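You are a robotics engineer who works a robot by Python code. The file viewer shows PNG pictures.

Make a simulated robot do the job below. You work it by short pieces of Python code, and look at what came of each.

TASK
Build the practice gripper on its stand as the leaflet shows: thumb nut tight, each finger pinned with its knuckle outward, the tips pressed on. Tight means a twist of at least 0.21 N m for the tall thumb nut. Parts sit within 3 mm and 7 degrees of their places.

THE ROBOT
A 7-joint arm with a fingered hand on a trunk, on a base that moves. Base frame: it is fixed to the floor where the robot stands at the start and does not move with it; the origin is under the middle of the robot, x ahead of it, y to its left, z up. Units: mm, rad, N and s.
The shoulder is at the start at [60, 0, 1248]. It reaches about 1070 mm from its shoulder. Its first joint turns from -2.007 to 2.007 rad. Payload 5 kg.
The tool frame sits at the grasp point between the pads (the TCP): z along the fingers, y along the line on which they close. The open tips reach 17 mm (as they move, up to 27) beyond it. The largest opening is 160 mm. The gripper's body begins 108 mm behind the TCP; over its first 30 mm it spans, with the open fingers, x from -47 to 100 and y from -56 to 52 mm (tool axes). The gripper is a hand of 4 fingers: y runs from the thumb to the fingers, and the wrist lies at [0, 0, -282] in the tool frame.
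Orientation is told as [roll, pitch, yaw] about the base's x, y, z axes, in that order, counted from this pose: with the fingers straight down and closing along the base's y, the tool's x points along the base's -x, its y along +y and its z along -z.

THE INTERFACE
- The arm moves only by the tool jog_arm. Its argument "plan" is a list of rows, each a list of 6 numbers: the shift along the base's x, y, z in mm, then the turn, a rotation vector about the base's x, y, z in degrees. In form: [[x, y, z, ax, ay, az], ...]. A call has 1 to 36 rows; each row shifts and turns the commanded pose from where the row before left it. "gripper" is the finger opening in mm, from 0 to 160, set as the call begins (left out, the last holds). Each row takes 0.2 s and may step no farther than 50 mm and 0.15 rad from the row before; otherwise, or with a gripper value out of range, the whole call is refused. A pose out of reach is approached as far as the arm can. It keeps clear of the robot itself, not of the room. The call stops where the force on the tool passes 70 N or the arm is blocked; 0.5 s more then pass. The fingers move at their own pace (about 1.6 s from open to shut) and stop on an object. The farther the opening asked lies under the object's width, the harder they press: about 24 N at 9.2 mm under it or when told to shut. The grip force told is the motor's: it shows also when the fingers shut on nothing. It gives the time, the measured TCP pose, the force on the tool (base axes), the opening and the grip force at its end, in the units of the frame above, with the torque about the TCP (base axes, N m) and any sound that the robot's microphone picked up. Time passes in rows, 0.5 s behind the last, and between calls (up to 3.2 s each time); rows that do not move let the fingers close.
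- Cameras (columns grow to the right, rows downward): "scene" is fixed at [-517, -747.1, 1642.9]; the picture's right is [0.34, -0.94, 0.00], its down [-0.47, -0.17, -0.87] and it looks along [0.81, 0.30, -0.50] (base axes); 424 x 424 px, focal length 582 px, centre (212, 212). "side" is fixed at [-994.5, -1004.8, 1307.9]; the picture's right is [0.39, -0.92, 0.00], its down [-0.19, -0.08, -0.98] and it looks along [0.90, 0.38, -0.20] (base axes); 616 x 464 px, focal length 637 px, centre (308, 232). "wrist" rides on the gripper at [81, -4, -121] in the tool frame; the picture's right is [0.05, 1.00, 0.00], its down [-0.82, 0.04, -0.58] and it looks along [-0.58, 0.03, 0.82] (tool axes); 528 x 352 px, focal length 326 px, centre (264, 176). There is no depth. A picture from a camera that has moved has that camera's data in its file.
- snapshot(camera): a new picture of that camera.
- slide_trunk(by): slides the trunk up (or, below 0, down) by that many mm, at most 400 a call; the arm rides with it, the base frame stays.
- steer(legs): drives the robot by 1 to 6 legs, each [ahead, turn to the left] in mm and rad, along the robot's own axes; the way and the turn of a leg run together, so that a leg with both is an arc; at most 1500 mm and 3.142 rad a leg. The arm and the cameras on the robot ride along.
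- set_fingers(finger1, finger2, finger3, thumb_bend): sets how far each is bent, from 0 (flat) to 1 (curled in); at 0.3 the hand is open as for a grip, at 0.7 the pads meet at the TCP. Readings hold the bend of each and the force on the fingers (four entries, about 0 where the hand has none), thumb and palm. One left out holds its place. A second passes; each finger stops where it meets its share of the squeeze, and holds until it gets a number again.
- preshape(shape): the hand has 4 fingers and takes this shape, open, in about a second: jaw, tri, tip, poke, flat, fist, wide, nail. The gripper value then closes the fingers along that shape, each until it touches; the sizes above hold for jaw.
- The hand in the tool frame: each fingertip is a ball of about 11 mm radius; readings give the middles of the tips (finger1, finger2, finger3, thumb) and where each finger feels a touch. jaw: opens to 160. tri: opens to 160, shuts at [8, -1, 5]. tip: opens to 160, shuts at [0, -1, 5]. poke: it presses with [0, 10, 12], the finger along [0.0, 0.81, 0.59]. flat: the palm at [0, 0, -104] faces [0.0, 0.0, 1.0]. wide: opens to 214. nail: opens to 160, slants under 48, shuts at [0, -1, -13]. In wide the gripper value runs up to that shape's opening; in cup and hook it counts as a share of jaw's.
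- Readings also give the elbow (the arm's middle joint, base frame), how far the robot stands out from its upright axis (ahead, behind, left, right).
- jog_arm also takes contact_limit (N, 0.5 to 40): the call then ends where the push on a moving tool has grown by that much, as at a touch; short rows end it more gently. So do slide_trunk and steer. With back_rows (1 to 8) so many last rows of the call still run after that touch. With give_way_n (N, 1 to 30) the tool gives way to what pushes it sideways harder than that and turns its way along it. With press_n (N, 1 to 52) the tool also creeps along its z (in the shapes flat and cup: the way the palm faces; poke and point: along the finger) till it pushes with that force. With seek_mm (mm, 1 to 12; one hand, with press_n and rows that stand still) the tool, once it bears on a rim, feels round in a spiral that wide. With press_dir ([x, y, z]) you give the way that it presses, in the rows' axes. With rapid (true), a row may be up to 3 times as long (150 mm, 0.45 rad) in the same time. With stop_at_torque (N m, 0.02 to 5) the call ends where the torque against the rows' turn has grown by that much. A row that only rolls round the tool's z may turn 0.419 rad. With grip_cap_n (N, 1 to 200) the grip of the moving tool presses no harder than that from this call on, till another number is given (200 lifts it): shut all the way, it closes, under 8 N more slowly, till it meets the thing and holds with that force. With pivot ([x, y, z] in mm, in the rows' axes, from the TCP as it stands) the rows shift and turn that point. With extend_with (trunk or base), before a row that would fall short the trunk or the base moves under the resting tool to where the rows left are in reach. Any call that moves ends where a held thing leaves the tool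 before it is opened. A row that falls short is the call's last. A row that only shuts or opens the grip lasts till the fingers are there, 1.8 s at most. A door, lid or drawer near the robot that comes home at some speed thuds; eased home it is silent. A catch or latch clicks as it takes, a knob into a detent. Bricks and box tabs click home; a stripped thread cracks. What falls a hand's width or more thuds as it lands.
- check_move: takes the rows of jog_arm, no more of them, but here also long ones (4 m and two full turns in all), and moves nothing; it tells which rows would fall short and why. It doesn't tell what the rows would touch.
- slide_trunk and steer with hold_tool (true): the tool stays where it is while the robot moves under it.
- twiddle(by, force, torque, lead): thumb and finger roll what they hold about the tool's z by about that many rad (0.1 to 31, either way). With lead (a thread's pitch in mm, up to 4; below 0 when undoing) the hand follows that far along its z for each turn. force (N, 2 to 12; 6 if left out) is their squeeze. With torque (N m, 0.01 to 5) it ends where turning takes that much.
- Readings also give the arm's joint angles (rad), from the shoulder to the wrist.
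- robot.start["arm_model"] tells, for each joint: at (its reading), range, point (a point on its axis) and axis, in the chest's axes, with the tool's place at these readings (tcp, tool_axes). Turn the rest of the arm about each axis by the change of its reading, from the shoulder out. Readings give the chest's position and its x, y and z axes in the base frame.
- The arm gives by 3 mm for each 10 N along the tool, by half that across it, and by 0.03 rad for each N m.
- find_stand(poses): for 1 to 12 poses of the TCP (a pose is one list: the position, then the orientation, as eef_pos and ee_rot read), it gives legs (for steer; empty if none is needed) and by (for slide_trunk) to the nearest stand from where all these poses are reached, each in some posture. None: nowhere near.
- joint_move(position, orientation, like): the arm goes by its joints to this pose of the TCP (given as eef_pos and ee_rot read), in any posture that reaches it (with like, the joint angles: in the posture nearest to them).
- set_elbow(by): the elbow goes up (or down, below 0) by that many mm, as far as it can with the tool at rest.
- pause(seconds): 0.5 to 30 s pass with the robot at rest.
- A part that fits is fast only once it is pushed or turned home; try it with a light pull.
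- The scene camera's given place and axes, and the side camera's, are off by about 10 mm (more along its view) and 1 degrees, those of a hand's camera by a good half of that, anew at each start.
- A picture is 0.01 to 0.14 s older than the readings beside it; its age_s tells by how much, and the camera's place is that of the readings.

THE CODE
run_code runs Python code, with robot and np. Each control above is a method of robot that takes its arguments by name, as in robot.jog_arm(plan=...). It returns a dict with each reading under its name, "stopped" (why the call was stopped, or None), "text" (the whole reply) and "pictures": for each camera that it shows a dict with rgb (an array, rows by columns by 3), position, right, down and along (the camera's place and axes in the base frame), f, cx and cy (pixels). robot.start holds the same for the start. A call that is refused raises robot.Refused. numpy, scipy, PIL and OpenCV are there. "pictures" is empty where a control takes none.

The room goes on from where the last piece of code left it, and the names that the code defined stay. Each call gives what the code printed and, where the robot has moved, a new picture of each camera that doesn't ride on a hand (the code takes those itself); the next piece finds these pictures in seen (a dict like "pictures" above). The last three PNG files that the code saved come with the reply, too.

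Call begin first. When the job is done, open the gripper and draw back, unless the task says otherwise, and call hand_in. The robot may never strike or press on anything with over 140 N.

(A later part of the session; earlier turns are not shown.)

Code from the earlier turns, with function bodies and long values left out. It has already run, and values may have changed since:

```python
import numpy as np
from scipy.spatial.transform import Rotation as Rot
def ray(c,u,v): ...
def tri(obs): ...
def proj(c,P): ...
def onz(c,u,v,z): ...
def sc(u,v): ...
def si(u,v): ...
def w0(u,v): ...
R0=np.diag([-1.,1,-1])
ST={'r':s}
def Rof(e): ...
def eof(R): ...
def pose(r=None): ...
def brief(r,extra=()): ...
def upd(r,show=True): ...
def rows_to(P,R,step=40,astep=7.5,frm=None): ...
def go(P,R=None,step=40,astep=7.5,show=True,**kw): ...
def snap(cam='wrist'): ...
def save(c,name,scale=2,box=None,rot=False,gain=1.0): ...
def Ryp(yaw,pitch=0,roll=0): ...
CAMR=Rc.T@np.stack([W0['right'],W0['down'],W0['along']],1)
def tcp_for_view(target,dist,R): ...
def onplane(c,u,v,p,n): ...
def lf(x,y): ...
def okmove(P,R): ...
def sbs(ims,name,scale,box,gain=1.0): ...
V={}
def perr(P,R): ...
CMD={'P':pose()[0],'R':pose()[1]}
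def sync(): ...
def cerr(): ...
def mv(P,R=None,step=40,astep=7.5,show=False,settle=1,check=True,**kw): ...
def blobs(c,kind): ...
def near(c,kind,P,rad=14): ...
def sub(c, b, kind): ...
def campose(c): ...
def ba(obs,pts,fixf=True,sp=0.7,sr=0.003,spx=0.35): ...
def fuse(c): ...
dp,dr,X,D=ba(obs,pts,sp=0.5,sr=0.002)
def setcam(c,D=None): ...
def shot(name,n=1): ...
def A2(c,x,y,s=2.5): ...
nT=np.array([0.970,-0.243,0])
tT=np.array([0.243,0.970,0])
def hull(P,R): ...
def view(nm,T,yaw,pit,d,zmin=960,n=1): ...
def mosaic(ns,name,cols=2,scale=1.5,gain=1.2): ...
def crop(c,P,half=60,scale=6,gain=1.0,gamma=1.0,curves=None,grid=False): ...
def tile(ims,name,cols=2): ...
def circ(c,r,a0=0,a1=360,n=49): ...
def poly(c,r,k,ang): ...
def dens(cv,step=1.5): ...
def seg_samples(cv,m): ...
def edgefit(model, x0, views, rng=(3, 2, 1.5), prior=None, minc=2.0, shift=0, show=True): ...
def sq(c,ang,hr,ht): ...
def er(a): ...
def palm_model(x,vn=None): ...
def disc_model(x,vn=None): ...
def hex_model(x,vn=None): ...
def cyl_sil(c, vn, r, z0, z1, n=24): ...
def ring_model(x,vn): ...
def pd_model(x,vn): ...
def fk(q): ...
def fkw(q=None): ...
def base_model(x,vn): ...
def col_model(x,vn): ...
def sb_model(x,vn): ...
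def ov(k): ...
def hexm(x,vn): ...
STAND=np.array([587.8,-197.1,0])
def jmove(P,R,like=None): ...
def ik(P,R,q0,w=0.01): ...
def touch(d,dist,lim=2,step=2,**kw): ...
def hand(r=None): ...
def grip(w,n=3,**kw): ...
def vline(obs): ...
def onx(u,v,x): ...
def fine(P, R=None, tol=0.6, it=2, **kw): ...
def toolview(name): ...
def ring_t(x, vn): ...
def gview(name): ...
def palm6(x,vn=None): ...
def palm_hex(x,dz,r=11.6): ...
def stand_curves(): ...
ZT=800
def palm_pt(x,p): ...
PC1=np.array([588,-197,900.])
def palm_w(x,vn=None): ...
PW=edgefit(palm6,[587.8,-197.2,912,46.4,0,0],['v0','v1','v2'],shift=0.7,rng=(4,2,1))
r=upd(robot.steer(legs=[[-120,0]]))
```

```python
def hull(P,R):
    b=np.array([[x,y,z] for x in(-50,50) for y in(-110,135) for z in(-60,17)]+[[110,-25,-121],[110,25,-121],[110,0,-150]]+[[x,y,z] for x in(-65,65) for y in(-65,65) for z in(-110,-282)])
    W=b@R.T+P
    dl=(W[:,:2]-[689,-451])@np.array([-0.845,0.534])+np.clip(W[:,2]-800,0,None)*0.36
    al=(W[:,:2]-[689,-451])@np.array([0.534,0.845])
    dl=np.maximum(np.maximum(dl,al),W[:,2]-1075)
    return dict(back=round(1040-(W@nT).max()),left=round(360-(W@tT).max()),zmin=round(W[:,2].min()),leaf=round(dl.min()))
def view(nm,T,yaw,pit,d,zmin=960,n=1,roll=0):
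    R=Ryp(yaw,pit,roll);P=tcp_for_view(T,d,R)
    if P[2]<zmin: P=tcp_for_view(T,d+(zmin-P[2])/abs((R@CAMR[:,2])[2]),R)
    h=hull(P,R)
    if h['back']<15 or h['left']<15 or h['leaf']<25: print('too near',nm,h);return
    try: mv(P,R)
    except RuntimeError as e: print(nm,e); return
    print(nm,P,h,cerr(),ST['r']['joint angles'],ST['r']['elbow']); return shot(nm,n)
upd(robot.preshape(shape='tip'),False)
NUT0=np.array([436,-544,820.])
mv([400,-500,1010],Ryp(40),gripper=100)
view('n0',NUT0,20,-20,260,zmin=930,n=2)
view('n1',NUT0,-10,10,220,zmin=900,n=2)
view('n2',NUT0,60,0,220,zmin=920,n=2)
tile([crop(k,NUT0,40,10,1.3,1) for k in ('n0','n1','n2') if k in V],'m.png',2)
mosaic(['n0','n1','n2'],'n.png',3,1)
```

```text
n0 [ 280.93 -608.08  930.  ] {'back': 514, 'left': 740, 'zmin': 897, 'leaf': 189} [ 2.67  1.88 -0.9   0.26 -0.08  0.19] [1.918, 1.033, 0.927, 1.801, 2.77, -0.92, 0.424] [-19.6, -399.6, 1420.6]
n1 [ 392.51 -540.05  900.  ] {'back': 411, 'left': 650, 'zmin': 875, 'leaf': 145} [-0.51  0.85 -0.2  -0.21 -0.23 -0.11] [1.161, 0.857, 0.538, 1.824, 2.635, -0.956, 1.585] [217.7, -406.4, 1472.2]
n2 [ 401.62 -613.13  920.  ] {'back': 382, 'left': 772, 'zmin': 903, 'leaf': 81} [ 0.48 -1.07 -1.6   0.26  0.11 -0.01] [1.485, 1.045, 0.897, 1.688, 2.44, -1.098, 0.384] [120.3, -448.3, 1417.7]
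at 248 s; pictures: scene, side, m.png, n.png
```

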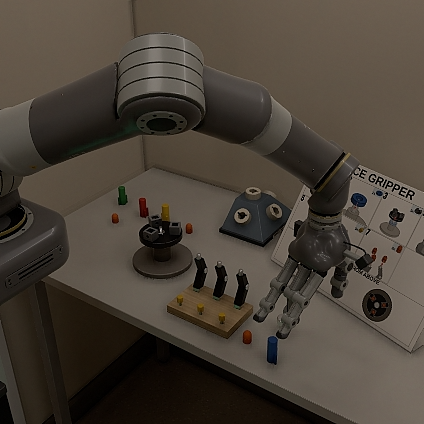

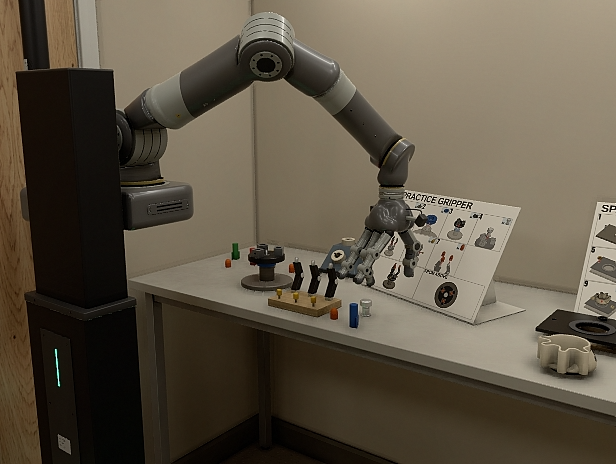

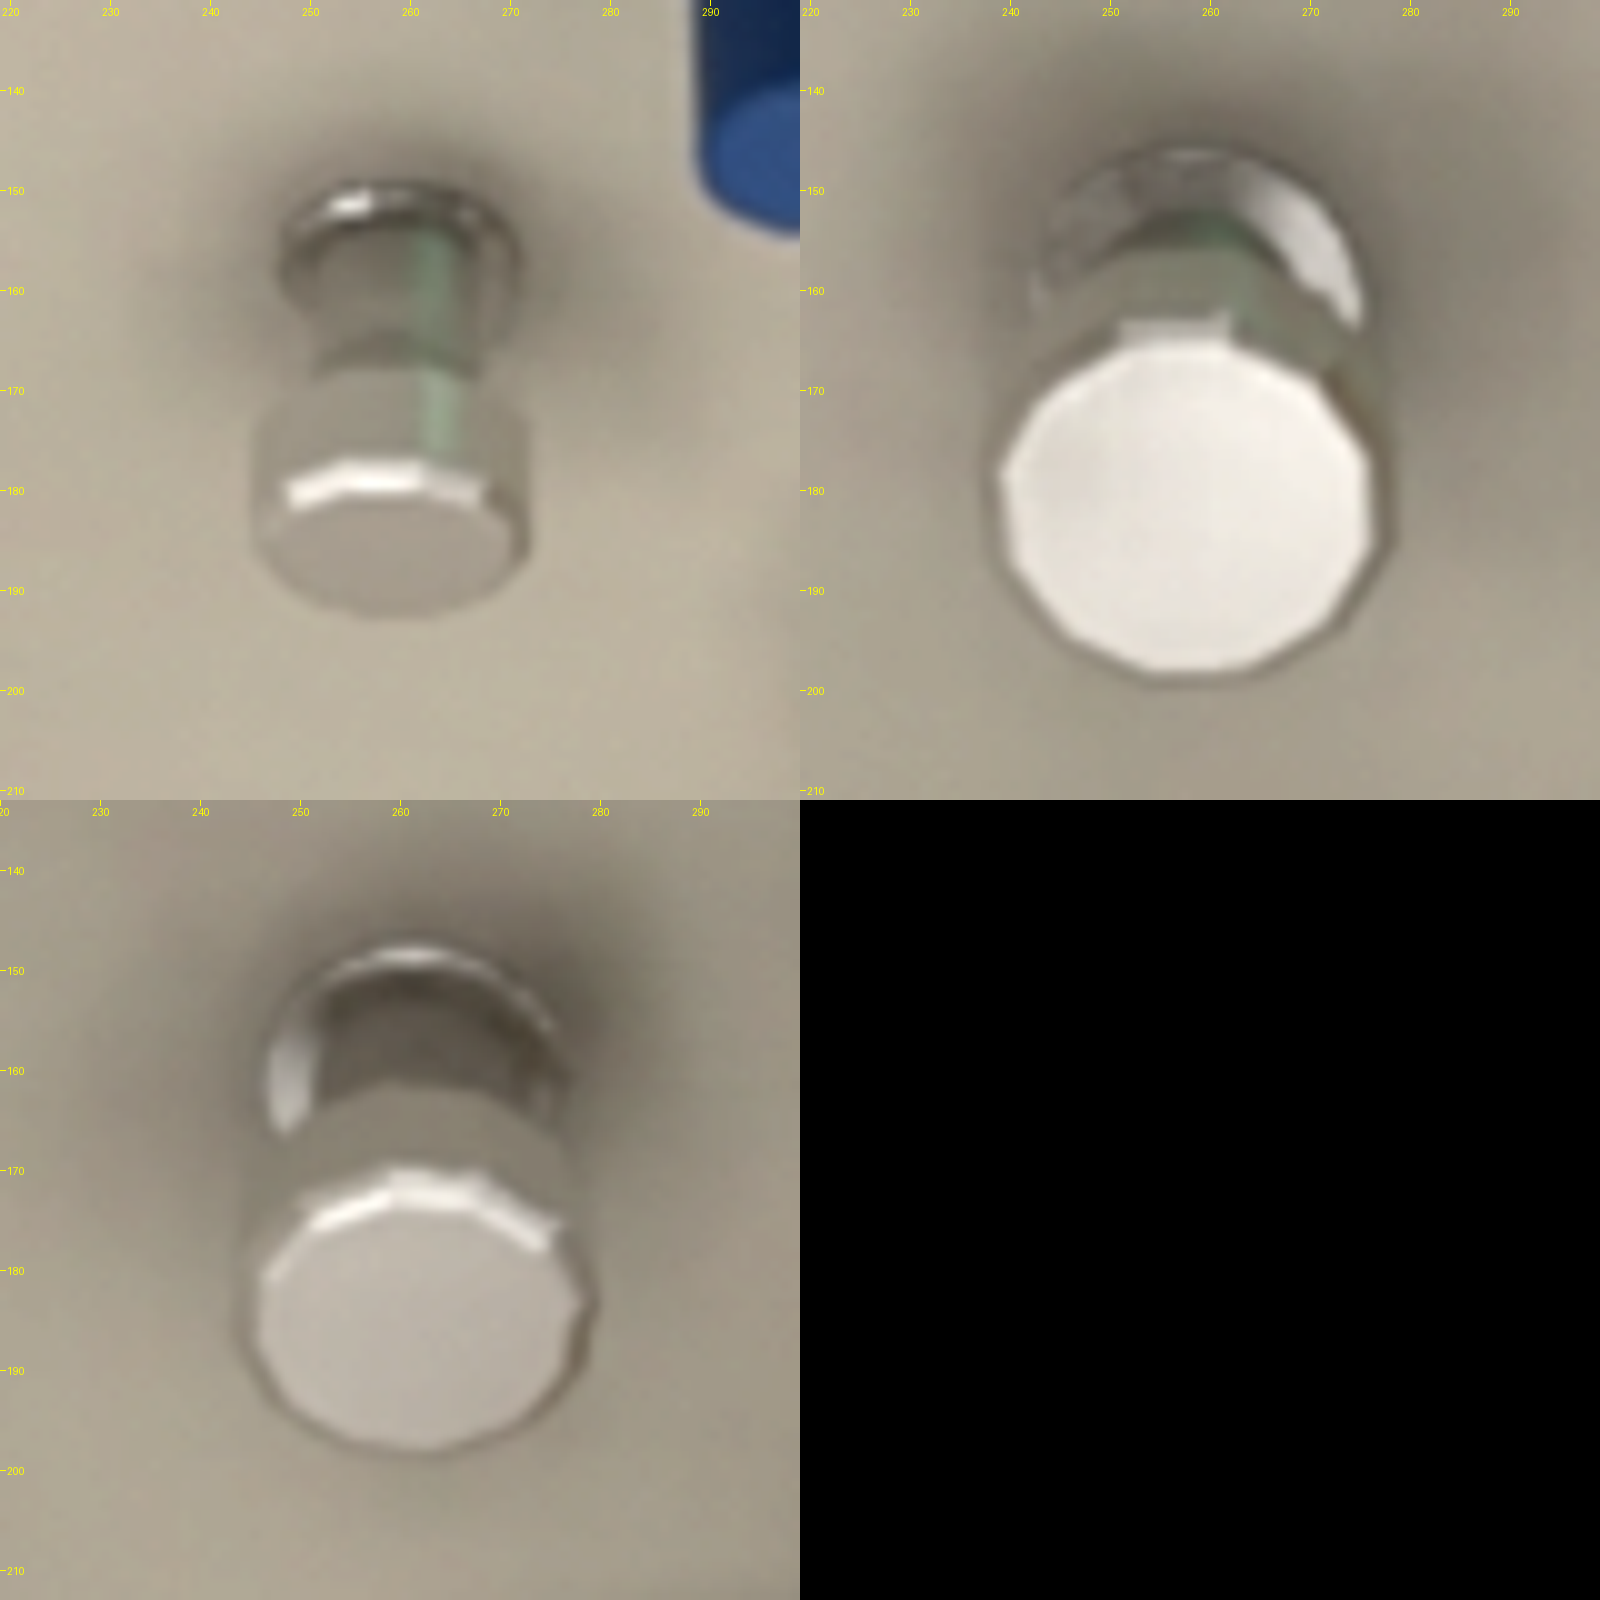

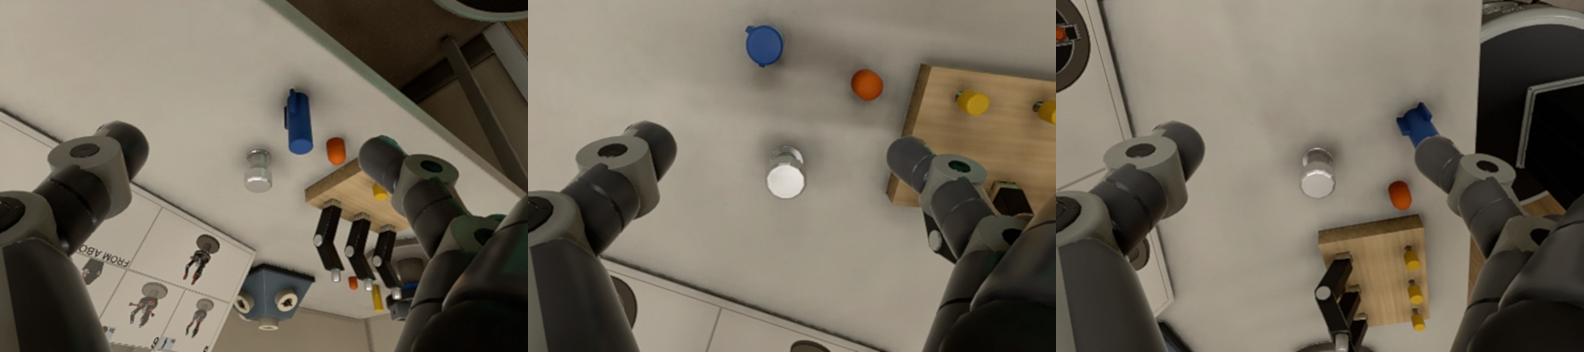

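```python
nt=tri([(V['n0'],258,186.7),(V['n1'],257.7,181.6),(V['n2'],261.5,185.6)]);print(nt)
def nut_model(x,vn): return [(poly(x[:3],x[3],12,x[4]),2)]
for a0 in (0,10,20): NT=edgefit(nut_model,[*nt[0],11.7,a0],['n1','n2'],shift=0.5,rng=(1.5,1))
def nutc(c,zt): 
    return [circ([*c[:2],zt],11.7),circ([*c[:2],zt-1.5],13.1),circ([*c[:2],zt-14],13.1),circ([*c[:2],zt-36],12),circ([*c[:2],zt-33],12),circ([*c[:2],zt-33],8.5)]
tile([crop(k,NUT0,30,12,1.3,1,nutc(nt[0],nt[0][2])) for k in ('n0','n1','n2')],'m3.png',3)
# fingers in the rack: stud tops
k0,k4,k7,k3=V['k0'],V['k4'],V['k7'],V['k3']
FTOP=[tri([(k0,162,129),(k4,687-528,407-352),(k3,371,442-352),(k7,666-528,986-704)]),tri([(k0,244,149),(k4,774-528,434-352),(k3,354,522-352),(k7,684-528,914-704)]),tri([(k0,319,168),(k4,857-528,459-352),(k3,341,593-352),(k7,704-528,833-704)])]
print(FTOP)
print('bluepeg',tri([(k0,391,236),(k4,951-528,608-352),(k3,213,679-352)]))
print('board',tri([(k0,163,54),(k3,355,416-352)]),tri([(k4,669-528,513-352),(k3,245,402-352)]),tri([(k4,832-528,560-352),(k3,229,570-352)]))
```

```text
(array([ 434.26, -545.49,  840.13]), array([0.49, 0.53, 0.16]))
fit [ 434.12 -545.15  840.31   12.5     4.15] rms px 0.3 n 41 shifts [-0.09 -0.14 -0.41 -0.11]
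fit [ 434.27 -545.1   840.14   12.61   11.04] rms px 0.32 n 44 shifts [-0.06 -0.05 -0.34 -0.21]
fit [ 434.13 -545.23  840.29   12.49   16.59] rms px 0.32 n 40 shifts [-0.1  -0.14 -0.43 -0.09]
[(array([ 493.98, -334.04,  911.78]), array([0.91, 1.73, 0.4 , 1.61])), (array([ 480.68, -386.77,  911.16]), array([0.7 , 1.32, 0.89, 0.46])), (array([ 467.71, -440.04,  910.95]), array([0.77, 1.36, 0.68, 0.81]))]
bluepeg (array([ 346.33, -544.57,  855.17]), array([0.81, 0.87, 0.1 ]))
board (array([ 513.35, -313.17,  813.56]), array([0.3, 0.3])) (array([ 414.67, -287.93,  816.1 ]), array([0.82, 0.82])) (array([ 376.86, -442.86,  825.42]), array([1.32, 1.32]))
at 248 s; pictures: none, as the robot has not moved
```

```python
def nutc(c,zt): 
    return [circ([*c[:2],zt],12.5),circ([*c[:2],zt-1.5],14),circ([*c[:2],zt-14],14),circ([*c[:2],zt-38.5],13),circ([*c[:2],zt-35],13),circ([*c[:2],zt-35],9)]
tile([crop(k,NUT0,30,8,1.3,1,nutc(NT,840.2)) for k in ('n0','n1','n2')],'m3.png',3)
def caps(a,b,r0,r1=None,st=4):
    a,b=np.array(a,float),np.array(b,float);n=max(2,int(np.linalg.norm(b-a)/st)+1);t=np.linspace(0,1,n)[:,None]
    return np.c_[a+(b-a)*t,r0+((r0 if r1 is None else r1)-r0)*t]
def handS(w,shape='tip',sq=False):
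    H={}
    def fing(x): return np.vstack([caps([x,w/2+10.5,6],[x,w/2+28,-12],10.5,12),caps([x,w/2+28,-12],[x,56+.25*(w-25),-51],13,14),caps([x,56+.25*(w-25),-51],[x,35,-104],14)])
    def idle(x):
        tp=[x,108,-2.5] if sq else [x,125,-15]; pp=[x,76,-57] if sq else [x,84,-66]
        return np.vstack([caps(tp,pp,10.5,14),caps(pp,[x,35,-104],14)])
    H['f2']=fing(0)
    H['th']=np.vstack([caps([0,-w/2-12.5,4],[0,-w/2-23,-18],12.5,15),caps([0,-w/2-23,-18],[0,-62-.2*(w-25),-50],15,18),caps([0,-62-.2*(w-25),-50],[0,-35,-104],18)])
    H['f1']=fing(30) if shape in('jaw','tri') else idle(30)
    H['f3']=fing(-30) if shape=='jaw' else idle(-30)
    H['body']=np.vstack([caps([x,-28,-132],[x,28,-132],29,st=8) for x in(-22,0,22)]+[caps([0,0,-160],[0,0,-282],45,62,st=12)])
    H['cam']=caps([88,0,-134],[50,0,-140],22,10)
    return H
OB={}
def setob():
    OB.clear()
    for k,p_ in dict(blue=(346.3,-544.6),green=(830,42),red=(781.3,-48.8),yel=(771.2,-124.5)).items(): OB[k]=caps([*p_,808],[*p_,847],13,10.5)
    for k in('tip1','tip2','tip3'): OB[k]=caps([*X[k][:2],808],[*X[k][:2],817],9)
    for k in('pin1','pin2','pin3'): OB[k]=caps([*X[k][:2],815],[*X[k][:2],838],7)
    for i in range(3):
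        t_=FTOP[i][0];OB['fin%d'%i]=np.vstack([caps([*t_[:2],907],t_+nT*14-[0,0,45],6,12),caps(t_+nT*14-[0,0,45],[*t_[:2],820],12,10)])
    OB['board']=np.vstack([caps(np.array([513-6,-313,809])-nT*d-tT*6,np.array([513-6,-313,809])-nT*d-tT*154,8,st=8) for d in np.linspace(0,90,10)])
    OB['nut']=caps([434.2,-545.2,812],[434.2,-545.2,829],14)
    OB['pyr']=np.vstack([caps(np.array([852,-375,800+z])+a*nT*(86-z*.55)+b*tT*(86-z*.55),np.array([852,-375,800+z])+c_*nT*(86-z*.55)+d*tT*(86-z*.55),10,st=10) for z in (5,30,55,80,105) for a,b,c_,d in[(-1,-1,-1,1),(-1,1,1,1)]])
    OB['base']=np.vstack([np.c_[circ([*STAND[:2],807],r_,n=50),np.full(50,7)] for r_ in(68,56,44,32)]+[caps([*STAND[:2],820],[*STAND[:2],865],22,27)])
    OB['disc']=np.vstack([np.c_[circ([*STAND[:2],882],r_,n=70),np.full(70,7.5)] for r_ in(45.5,38,30,20)])
    for i in range(3):
        a=46+120*i;OB['sock%d'%i]=np.array([np.r_[STAND+er(a)*(35.8+u)+er(a+90)*v+[0,0,z],3] for u in np.linspace(-9.6,9.6,7) for v in np.linspace(-10.7,10.7,7) for z in(908.5,904,899,894)])
setob()
def clear(P,R,w,shape='tip',skip=(),top=3,sq=(False,True),parts=None):
    out=[]
    for q in sq:
        for hn,S in handS(w,shape,q).items():
            if parts and hn not in parts: continue
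            W=S[:,:3]@R.T+P
            out.append((float((W[:,2]-S[:,3]-ZT).min()),hn,'table'))
            for on,O in OB.items():
                if on in skip: continue
                d=np.linalg.norm(W[:,None]-O[None,:,:3],axis=2)-S[:,3:4]-O[None,:,3]
                out.append((float(d.min()),hn,on))
    best={}
    for d,h,o in out: best[h,o]=min(d,best.get((h,o),1e9))
    return [(round(d,1),h,o) for (h,o),d in sorted(best.items(),key=lambda t:t[1])[:top]]
for yaw in range(0,360,20):
    P=np.array([434.2,-545.2,839]);print(yaw,clear(P,Ryp(yaw),44,skip=('nut',),top=4),hull(P,Ryp(yaw))['leaf'])
for yaw in range(46,166,10): print(yaw,clear(np.array([*STAND[:2],927.5]),Ryp(yaw),28,top=3))
```

```text
0 [(-11.0, 'f3', 'fin2'), (-0.3, 'f1', 'pin3'), (14.0, 'f1', 'board'), (14.1, 'f3', 'board')] 72
20 [(10.8, 'f3', 'pin3'), (14.0, 'f3', 'board'), (17.7, 'f3', 'fin2'), (19.1, 'f1', 'board')] 55
40 [(5.7, 'f3', 'pin3'), (14.3, 'f3', 'board'), (22.5, 'f2', 'table'), (22.5, 'th', 'table')] 53
60 [(5.7, 'f1', 'blue'), (20.6, 'f3', 'tip3'), (22.5, 'f2', 'table'), (22.5, 'th', 'table')] 61
80 [(-0.0, 'f1', 'blue'), (15.6, 'f2', 'blue'), (22.5, 'f2', 'table'), (22.5, 'th', 'table')] 52
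100 [(-0.7, 'f3', 'blue'), (15.9, 'f2', 'blue'), (22.5, 'f2', 'table'), (22.5, 'th', 'table')] 58
120 [(6.7, 'f3', 'blue'), (22.5, 'f2', 'table'), (22.5, 'th', 'table'), (27.9, 'f2', 'blue')] 78
140 [(22.5, 'f2', 'table'), (22.5, 'th', 'table'), (25.3, 'th', 'fin2'), (31.0, 'f1', 'table')] 109
160 [(18.3, 'th', 'fin2'), (22.5, 'f2', 'table'), (22.5, 'th', 'table'), (31.0, 'f1', 'table')] 95
180 [(22.5, 'f2', 'table'), (22.5, 'th', 'table'), (28.0, 'th', 'fin2'), (31.0, 'f1', 'table')] 59
200 [(22.5, 'f2', 'table'), (22.5, 'th', 'table'), (31.0, 'f1', 'table'), (31.0, 'f3', 'table')] 36
220 [(22.5, 'f2', 'table'), (22.5, 'th', 'table'), (27.9, 'th', 'tip3'), (31.0, 'f1', 'table')] 29
240 [(22.5, 'f2', 'table'), (22.5, 'th', 'table'), (27.5, 'th', 'blue'), (31.0, 'f1', 'table')] 36
260 [(16.2, 'th', 'blue'), (22.5, 'f2', 'table'), (22.5, 'th', 'table'), (31.0, 'f1', 'table')] 29
280 [(16.5, 'th', 'blue'), (22.5, 'f2', 'table'), (22.5, 'th', 'table'), (31.0, 'f1', 'table')] 39
300 [(10.5, 'f1', 'fin2'), (22.5, 'f2', 'table'), (22.5, 'th', 'table'), (28.0, 'th', 'blue')] 66
320 [(-20.0, 'f1', 'fin2'), (14.7, 'f1', 'board'), (18.6, 'f1', 'fin1'), (22.5, 'f2', 'table')] 105
340 [(-2.7, 'f3', 'fin2'), (9.7, 'f1', 'fin2'), (14.3, 'f1', 'board'), (22.5, 'f2', 'table')] 101
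46 [(0.1, 'th', 'sock2'), (0.5, 'f2', 'sock1'), (18.6, 'th', 'sock0')]
56 [(-0.1, 'f2', 'sock1'), (1.8, 'th', 'sock2'), (15.0, 'th', 'sock0')]
66 [(-0.3, 'f2', 'sock1'), (4.5, 'th', 'sock2'), (11.3, 'th', 'sock0')]
76 [(-0.4, 'f2', 'sock1'), (7.8, 'th', 'sock0'), (7.8, 'th', 'sock2')]
86 [(-0.3, 'f2', 'sock1'), (4.5, 'th', 'sock0'), (11.3, 'th', 'sock2')]
96 [(-0.1, 'f2', 'sock1'), (1.8, 'th', 'sock0'), (15.0, 'th', 'sock2')]
106 [(0.1, 'th', 'sock0'), (0.5, 'f2', 'sock1'), (18.6, 'th', 'sock2')]
116 [(-0.4, 'th', 'sock0'), (2.3, 'f2', 'sock1'), (15.3, 'f2', 'sock2')]
126 [(-0.5, 'th', 'sock0'), (5.0, 'f2', 'sock1'), (11.8, 'f2', 'sock2')]
136 [(-0.5, 'th', 'sock0'), (8.3, 'f2', 'sock1'), (8.3, 'f2', 'sock2')]
146 [(-0.5, 'th', 'sock0'), (5.0, 'f2', 'sock2'), (11.8, 'f2', 'sock1')]
156 [(-0.4, 'th', 'sock0'), (2.3, 'f2', 'sock2'), (15.3, 'f2', 'sock1')]
at 248 s; pictures: m3.png
```

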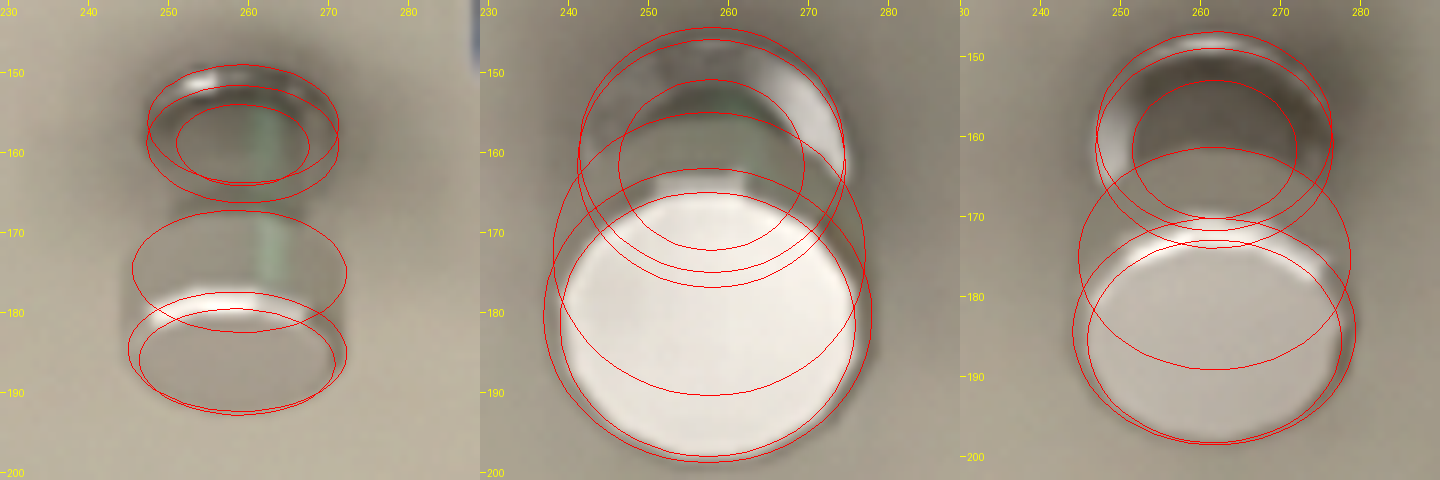

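```python
def pathclear(P,R,w,skip=(),n=8,shape='tip'):
    P=np.array(P,float);rv=Rot.from_matrix(R@CMD['R'].T).as_rotvec();o=[]
    for t in np.linspace(0,1,n+1)[1:]:
        Pi=CMD['P']+(P-CMD['P'])*t;Ri=Rot.from_rotvec(rv*t).as_matrix()@CMD['R']
        o.append(clear(Pi,Ri,w,shape,skip,1,sq=(False,))[0]);h=hull(Pi,Ri)
        o+= [(h['leaf'],'hull','leaf'),(h['back'],'hull','back'),(h['left'],'hull','left')]
    return min(o)
def smv(P,R=None,w=None,skip=(),minc=8,**kw):
    R=CMD['R'] if R is None else R
    pc=pathclear(P,R,w or max(ST['r']['width'],kw.get('gripper',0)),skip,n=12)
    if pc[0]<minc: raise RuntimeError('path too near: %s'%(pc,))
    return mv(P,R,**kw)
NP=np.array([434.2,-545.2,0])
smv([410,-570,970],Ryp(60),gripper=46)
smv(NP+[0,0,960],Ryp(143))
smv(NP+[0,0,880],step=15);print(cerr())
c=shot('n3',2)
NT=edgefit(nut_model,[*NP[:2],840.2,12.5,8],['n3'],prior=[3,3,.01,.1,5],rng=(3,1.5,1));print(c['P'])
tile([crop('n3',NUT0,100,5,1.3,1,nutc(NT,840.2)[:1])],'m.png',1)
```

```text
[ 1.   -1.2   1.9  -0.27  0.21  0.01]
fit [ 435.32 -547.01  840.2    12.5     9.76] rms px 0.24 n 24 shifts 
[ 435.32 -545.97  881.16]
at 254 s; pictures: scene, side, m.png
```

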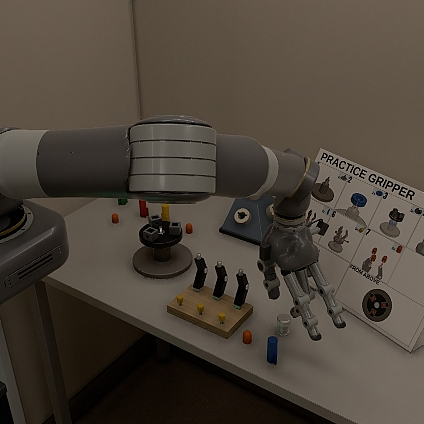

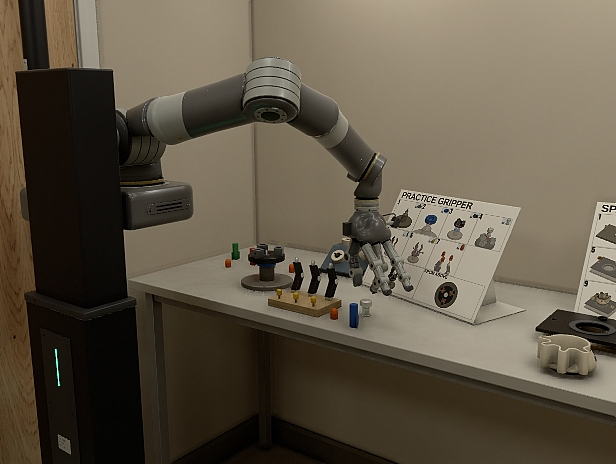

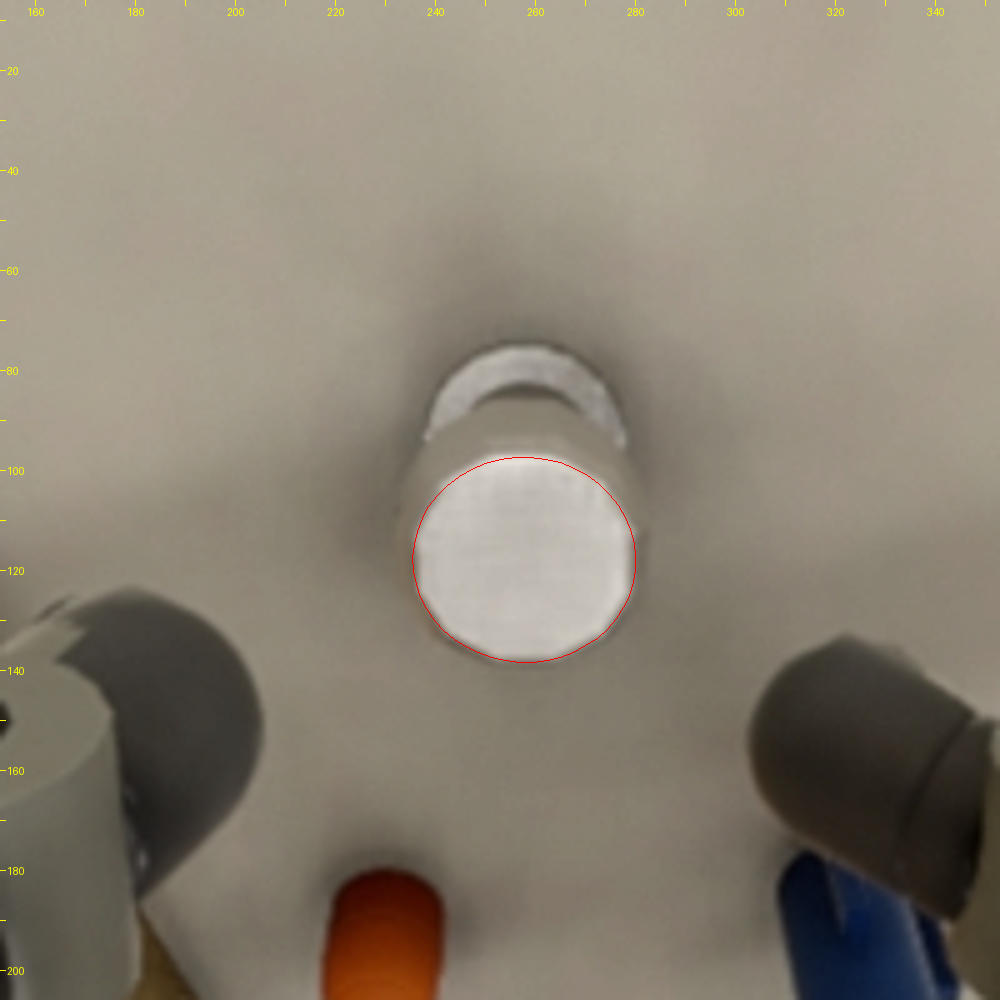

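```python
mv(CMD['P']+[-0.2,-0.4,-42],step=6,contact_limit=3);print(cerr())
c=shot('n4',2);g=gview('n4')
def nut_g(x,vn): return [(poly(x[:3],12.5,12,x[3]),2)]
xn=edgefit(nut_g,[0,0,840.2-c['P'][2],15],[g],prior=[3,3,3,10],rng=(4,2,1));print(c['P'])
tile([crop(g,[255,150],70,7,1.3,1,nutc(xn,xn[2]))],'m.png',1)
```

```text
[ 2.5   1.5   1.3  -0.18  0.14  0.01]
fit [ 0.25  2.2   0.53 16.12] rms px 0.29 n 28 shifts 
[ 436.7  -544.84  839.04]
at 256 s; pictures: scene, side, m.png
```

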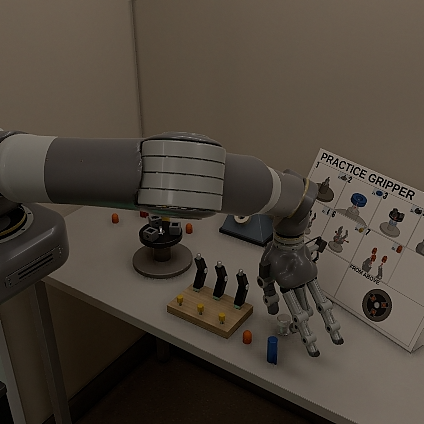

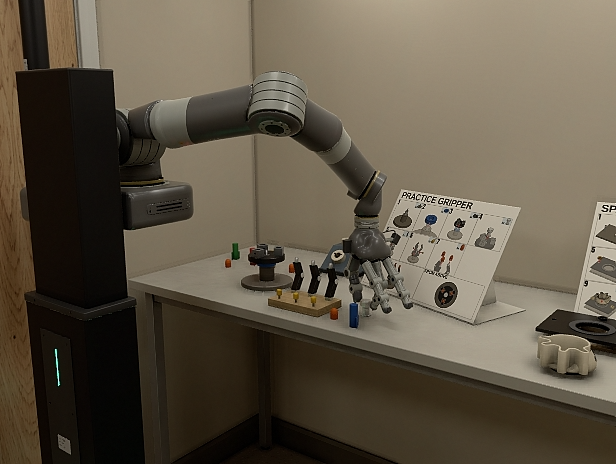

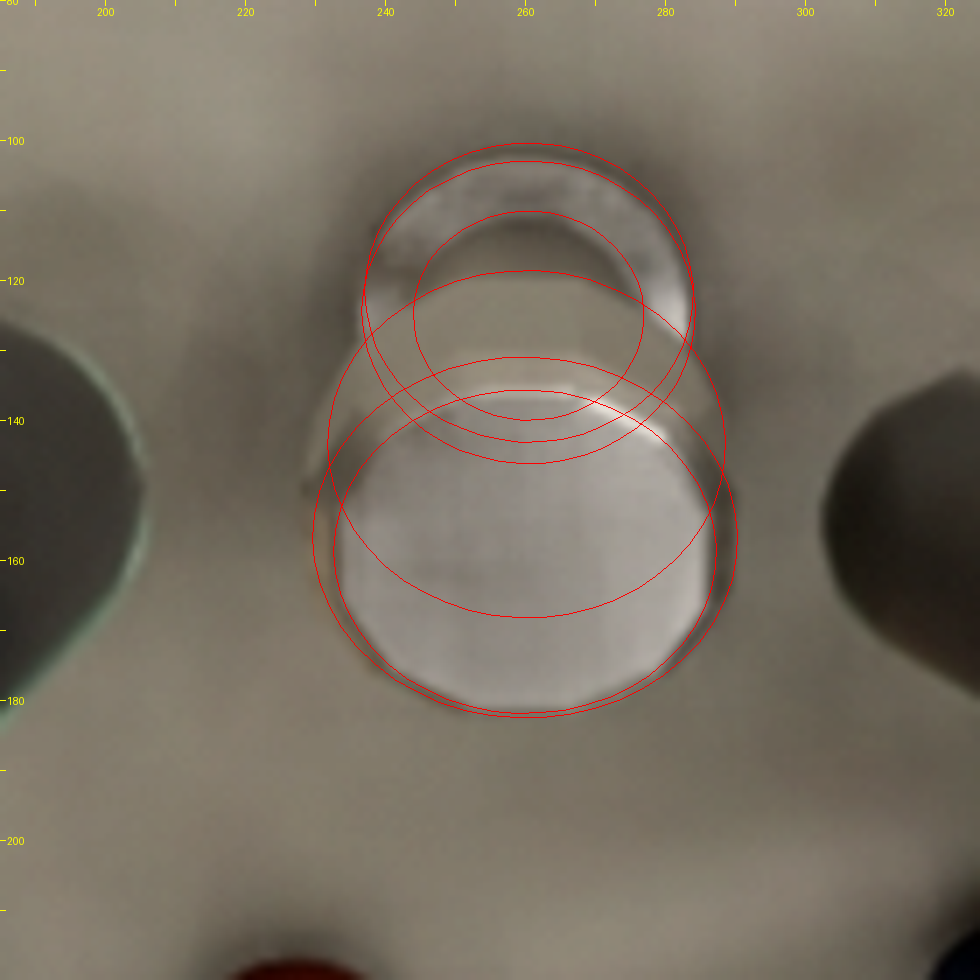

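```python
def nudge(dG,**kw):
    return mv(CMD['P']+CMD['R']@R0@np.array(dG,float),check=False,**kw)
nudge([0.2,2.4,-1.0])
c=shot('n5',1);g=gview('n5');xn=edgefit(nut_g,[0,0,1.5,15],[g],prior=[3,3,3,10],rng=(4,2,1));print(c['P'])
grip(0,n=8,grip_cap_n=10)
mv(CMD['P']+[0,0,12],step=4);hand()
mv(CMD['P']+[0,0,120],step=15);hand()
c=shot('n6',3);g=gview('n6');xn=edgefit(nut_g,xn,[g],prior=[3,3,3,10],rng=(4,2,1));print(c['P'])
tile([crop(g,[255,150],70,7,1.3,1,nutc(xn,xn[2]))],'m.png',1)
```

```text
fit [-1.16 -1.03  1.94 16.58] rms px 0.31 n 27 shifts 
[ 434.47 -547.41  839.02]
t 259.2 pos [434.8, -547.2, 838.7] rot [0.004, 0.002, 2.496] F [0.0, -0.5, -0.1] M [0.01, -0.01, 0.02] w 25.2 ff 10.1 stop None
  w 25.2 ff 10.1 [0.0, 9.1, 0.0, 0.1, 9.0, 0.0] tips [[30.2, 95.2, 4.6], [0.3, 21.8, 5.8], [-29.9, 95.7, 4.0], [0.1, -24.4, 4.3]] touch [None, [0.2, 13.9, 4.9], None, [-0.8, -15.3, 4.6]] sound None
  w 25.2 ff 9.5 [0.0, 9.1, 0.1, 0.1, 9.1, 0.0] tips [[30.2, 95.2, 4.6], [0.3, 21.8, 5.8], [-29.9, 95.7, 4.0], [0.1, -24.4, 4.3]] touch [None, [0.7, 14.3, 6.2], None, [0.4, -14.8, 3.2]] sound None
  w 25.2 ff 10.4 [0.0, 9.2, 0.0, 0.0, 9.1, 0.0] tips [[30.2, 95.2, 4.6], [0.3, 21.8, 5.8], [-29.9, 95.7, 4.0], [0.1, -24.4, 4.3]] touch [None, [0.1, 14.2, 5.3], None, [-0.1, -15.3, 4.2]] sound None
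fit [-3.02  0.04  5.22 16.91] rms px 0.29 n 30 shifts 
[ 434.68 -546.92  969.93]
at 262 s; pictures: scene, side, m.png
```

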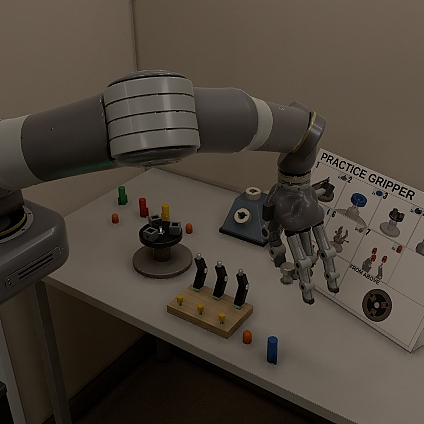

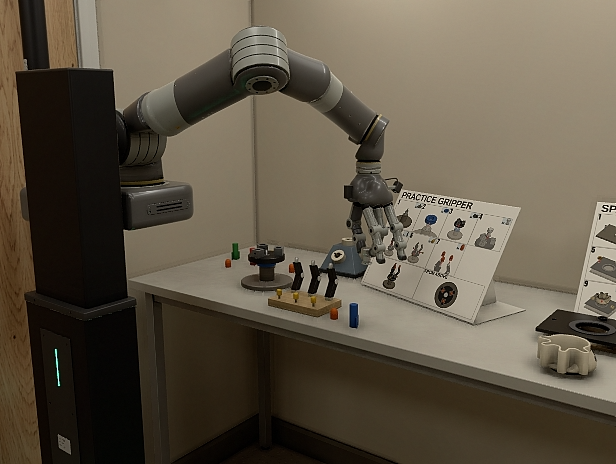

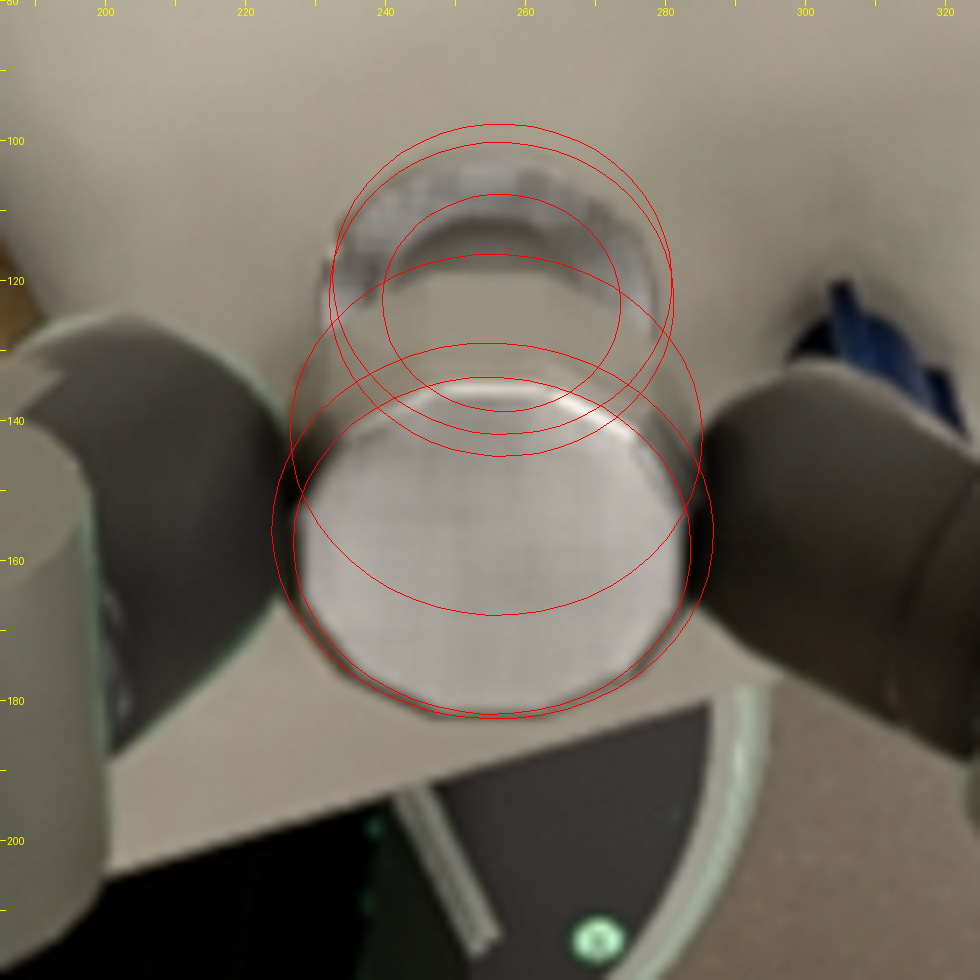

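```python
def nut2(x,vn): return [(poly([x[0],x[1],1.2],x[2],12,x[3]),2),(circ([x[4],x[5],1.2-38.3],13,95,265,25),1)]
for k in('n5','n6'): xn=edgefit(nut2,[-0.3,0,12.7,16,-0.3,-0.8],[gview(k)],prior=[3,3,1,10,3,3],rng=(2.5,1.5,1))
_h=handS
def handS(w,shape='tip',sq=False):
    H=_h(w,shape,False)
    if sq and shape=='tip':
        for k,x in(('f1',30),('f3',-30)): H[k]=np.vstack([caps([x,95,4.5],[x,98,-22],10.5,12),caps([x,98,-22],[x,78,-58],13,14),caps([x,78,-58],[x,35,-104],14)])
    return H
del OB['nut']
mv([520,-350,1010],Ryp(110),step=25)
R=Ryp(76)
mv([*STAND[:2],990],R,step=25)
mv([*STAND[:2],950],R,step=8,contact_limit=3);print(cerr(),ST['r']['joint angles']);hand()
c=shot('n7',3)
xn=edgefit(nut2,xn,[gview('n7')],prior=[3,3,1,10,3,3],rng=(2.5,1.5,1))
def palm_in_hand(name,skipsock=()):
    c=V[name];Rg=c['R']@R0;p_=Rg.T@(PW[:3]-c['P']);yaw=np.degrees(np.arctan2(Rg[1,0],Rg[0,0]))
    Rp=Rg.T@Rot.from_rotvec(np.radians([PW[4],PW[5],0])).as_matrix()@Rot.from_euler('z',PW[3],degrees=True).as_matrix()
    up=Rp[:,2];x0=[*p_,np.degrees(np.arctan2(Rp[1,0],Rp[0,0])),np.degrees(-up[1]),np.degrees(up[0])]
    m=lambda x,vn:[q for i,q in enumerate(palm6(x)) if i//2 not in skipsock]
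    print('predicted',np.array(x0))
    return edgefit(m,x0,[gview(name)],rng=(4,2,1),prior=[3,3,2,2,.5,.5])
xq=palm_in_hand('n7')
print('stud',palm_pt(xq,[0,0,-8.5]))
tile([crop('Gn7',[255,130],120,6,1.8,0.85,[c for c,m in nut2(xn,0)+palm6(xq)])],'m.png',1)
```

```text
fit [-0.69 -1.04 12.57 16.71  0.64 -1.33] rms px 0.32 n 53 shifts 
fit [-0.47  0.05 12.91 16.75  0.05 -0.9 ] rms px 0.31 n 52 shifts 
[ 3.1  -0.2  -0.5   0.05  0.22  0.38] [0.749, 0.791, 0.941, 2.11, 2.405, -0.894, 1.049]
  w 25.3 ff 9.9 [0.0, 9.4, 0.1, 0.0, 9.5, 0.0] tips [[29.6, 94.7, 5.4], [0.3, 21.8, 5.8], [-29.9, 95.7, 4.0], [0.1, -24.4, 4.3]] touch [None, [-0.3, 14.2, 6.3], None, [-0.3, -15.0, 4.2]] sound None
fit [ 0.62 -0.24 13.16 18.01  0.37 -1.16] rms px 0.38 n 51 shifts 
predicted [ -0.58   3.47 -38.91 -30.43  -0.4    0.06]
fit [ -0.33   3.25 -39.38 -30.25  -0.1    0.  ] rms px 0.25 n 97 shifts 
stud [ -0.33   3.23 -47.88]
at 269 s; pictures: scene, side, m.png
```

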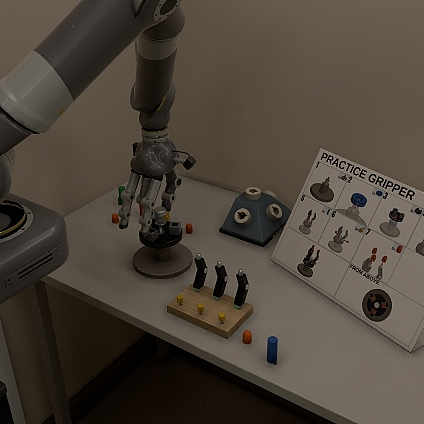

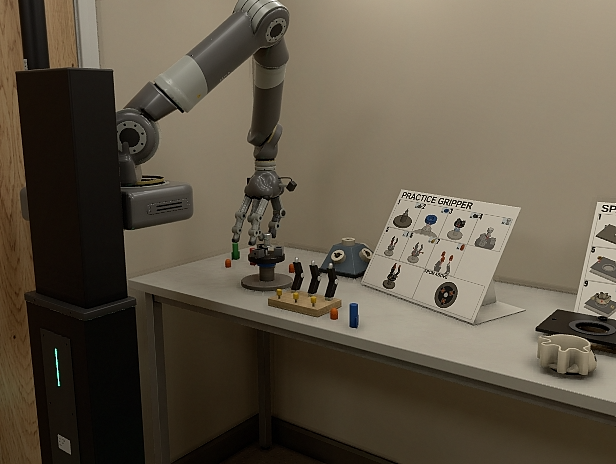

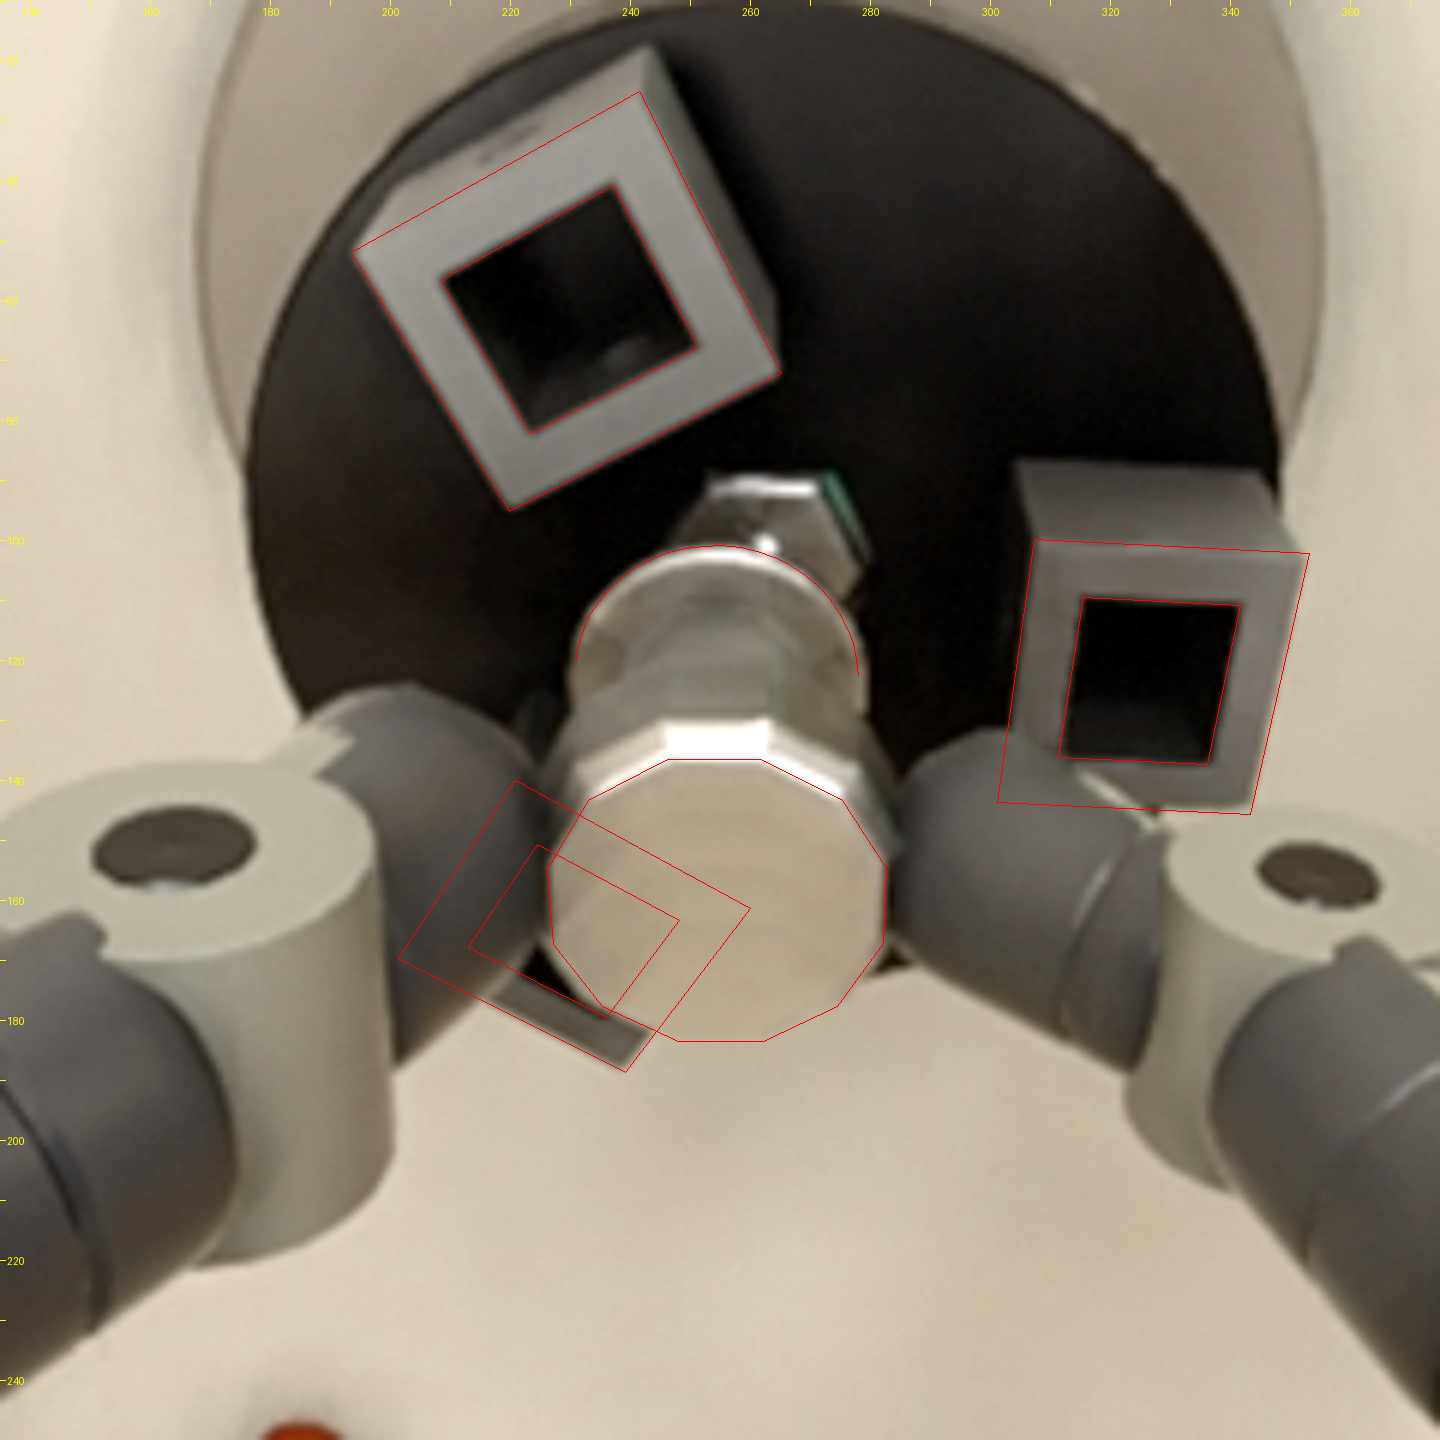

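```python
import io,contextlib
def quiet(f,*a,**k):
    with contextlib.redirect_stdout(io.StringIO()): return f(*a,**k)
foot=np.array([0.3,-0.9])
for it in range(5):
    c=shot('n8',1);xq=quiet(palm_in_hand,'n8');st=palm_pt(xq,[0,0,-8.5]);e=st[:2]-foot;print(it,st,e,c['P'])
    if np.linalg.norm(e)<0.45 and st[2]>-42: break
    nudge([*(e*0.9),max(st[2]+40.5,-6) if st[2]<-42 else 0])
r=touch([0,0,-1],16,lim=3,step=1);hand()
c=shot('n9',2);xq=quiet(palm_in_hand,'n9');print(palm_pt(xq,[0,0,-8.5]),c['P'])
xn=edgefit(nut2,xn,[gview('n9')],prior=[3,3,1,10,3,3],rng=(2.5,1.5,1))
tile([crop('Gn9',[255,130],80,5,1.8,0.85),crop(snap('side'),[266,250],40,10,1.3)],'m.png',2)
```

```text
0 [ -0.33   3.24 -47.87] [-0.63  4.14] [ 591.07 -196.81  949.89]
1 [  0.11  -0.34 -40.97] [-0.19  0.56] [ 587.11 -196.52  944.25]
2 [ -0.1   -1.   -41.35] [-0.4 -0.1] [ 586.62 -196.22  944.51]
t 272.9 pos [586.0, -196.9, 933.7] rot [0.003, 0.0, 1.333] F [2.2, -0.3, -1.9] M [-0.01, -0.02, 0.02] w 25.2 ff 10.1 stop stopped in row 12: the force on the tool changed by as much as was asked; the commanded pose now lies on the row's line, as far along as the tool got
  w 25.2 ff 10.1 [0.0, 8.6, 0.0, 0.1, 11.4, 0.0] tips [[29.6, 94.7, 5.4], [-0.3, 20.7, 5.9], [-29.9, 95.7, 4.0], [0.4, -25.3, 4.2]] touch [None, [0.3, 12.8, 6.0], None, [-0.4, -15.9, 4.4]] sound None
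[  0.93  -1.12 -30.83] [ 585.66 -197.26  933.02]
fit [ 0.64 -1.42 13.16 17.73  0.24 -1.63] rms px 0.4 n 50 shifts
at 273 s; pictures: scene, side, m.png
```

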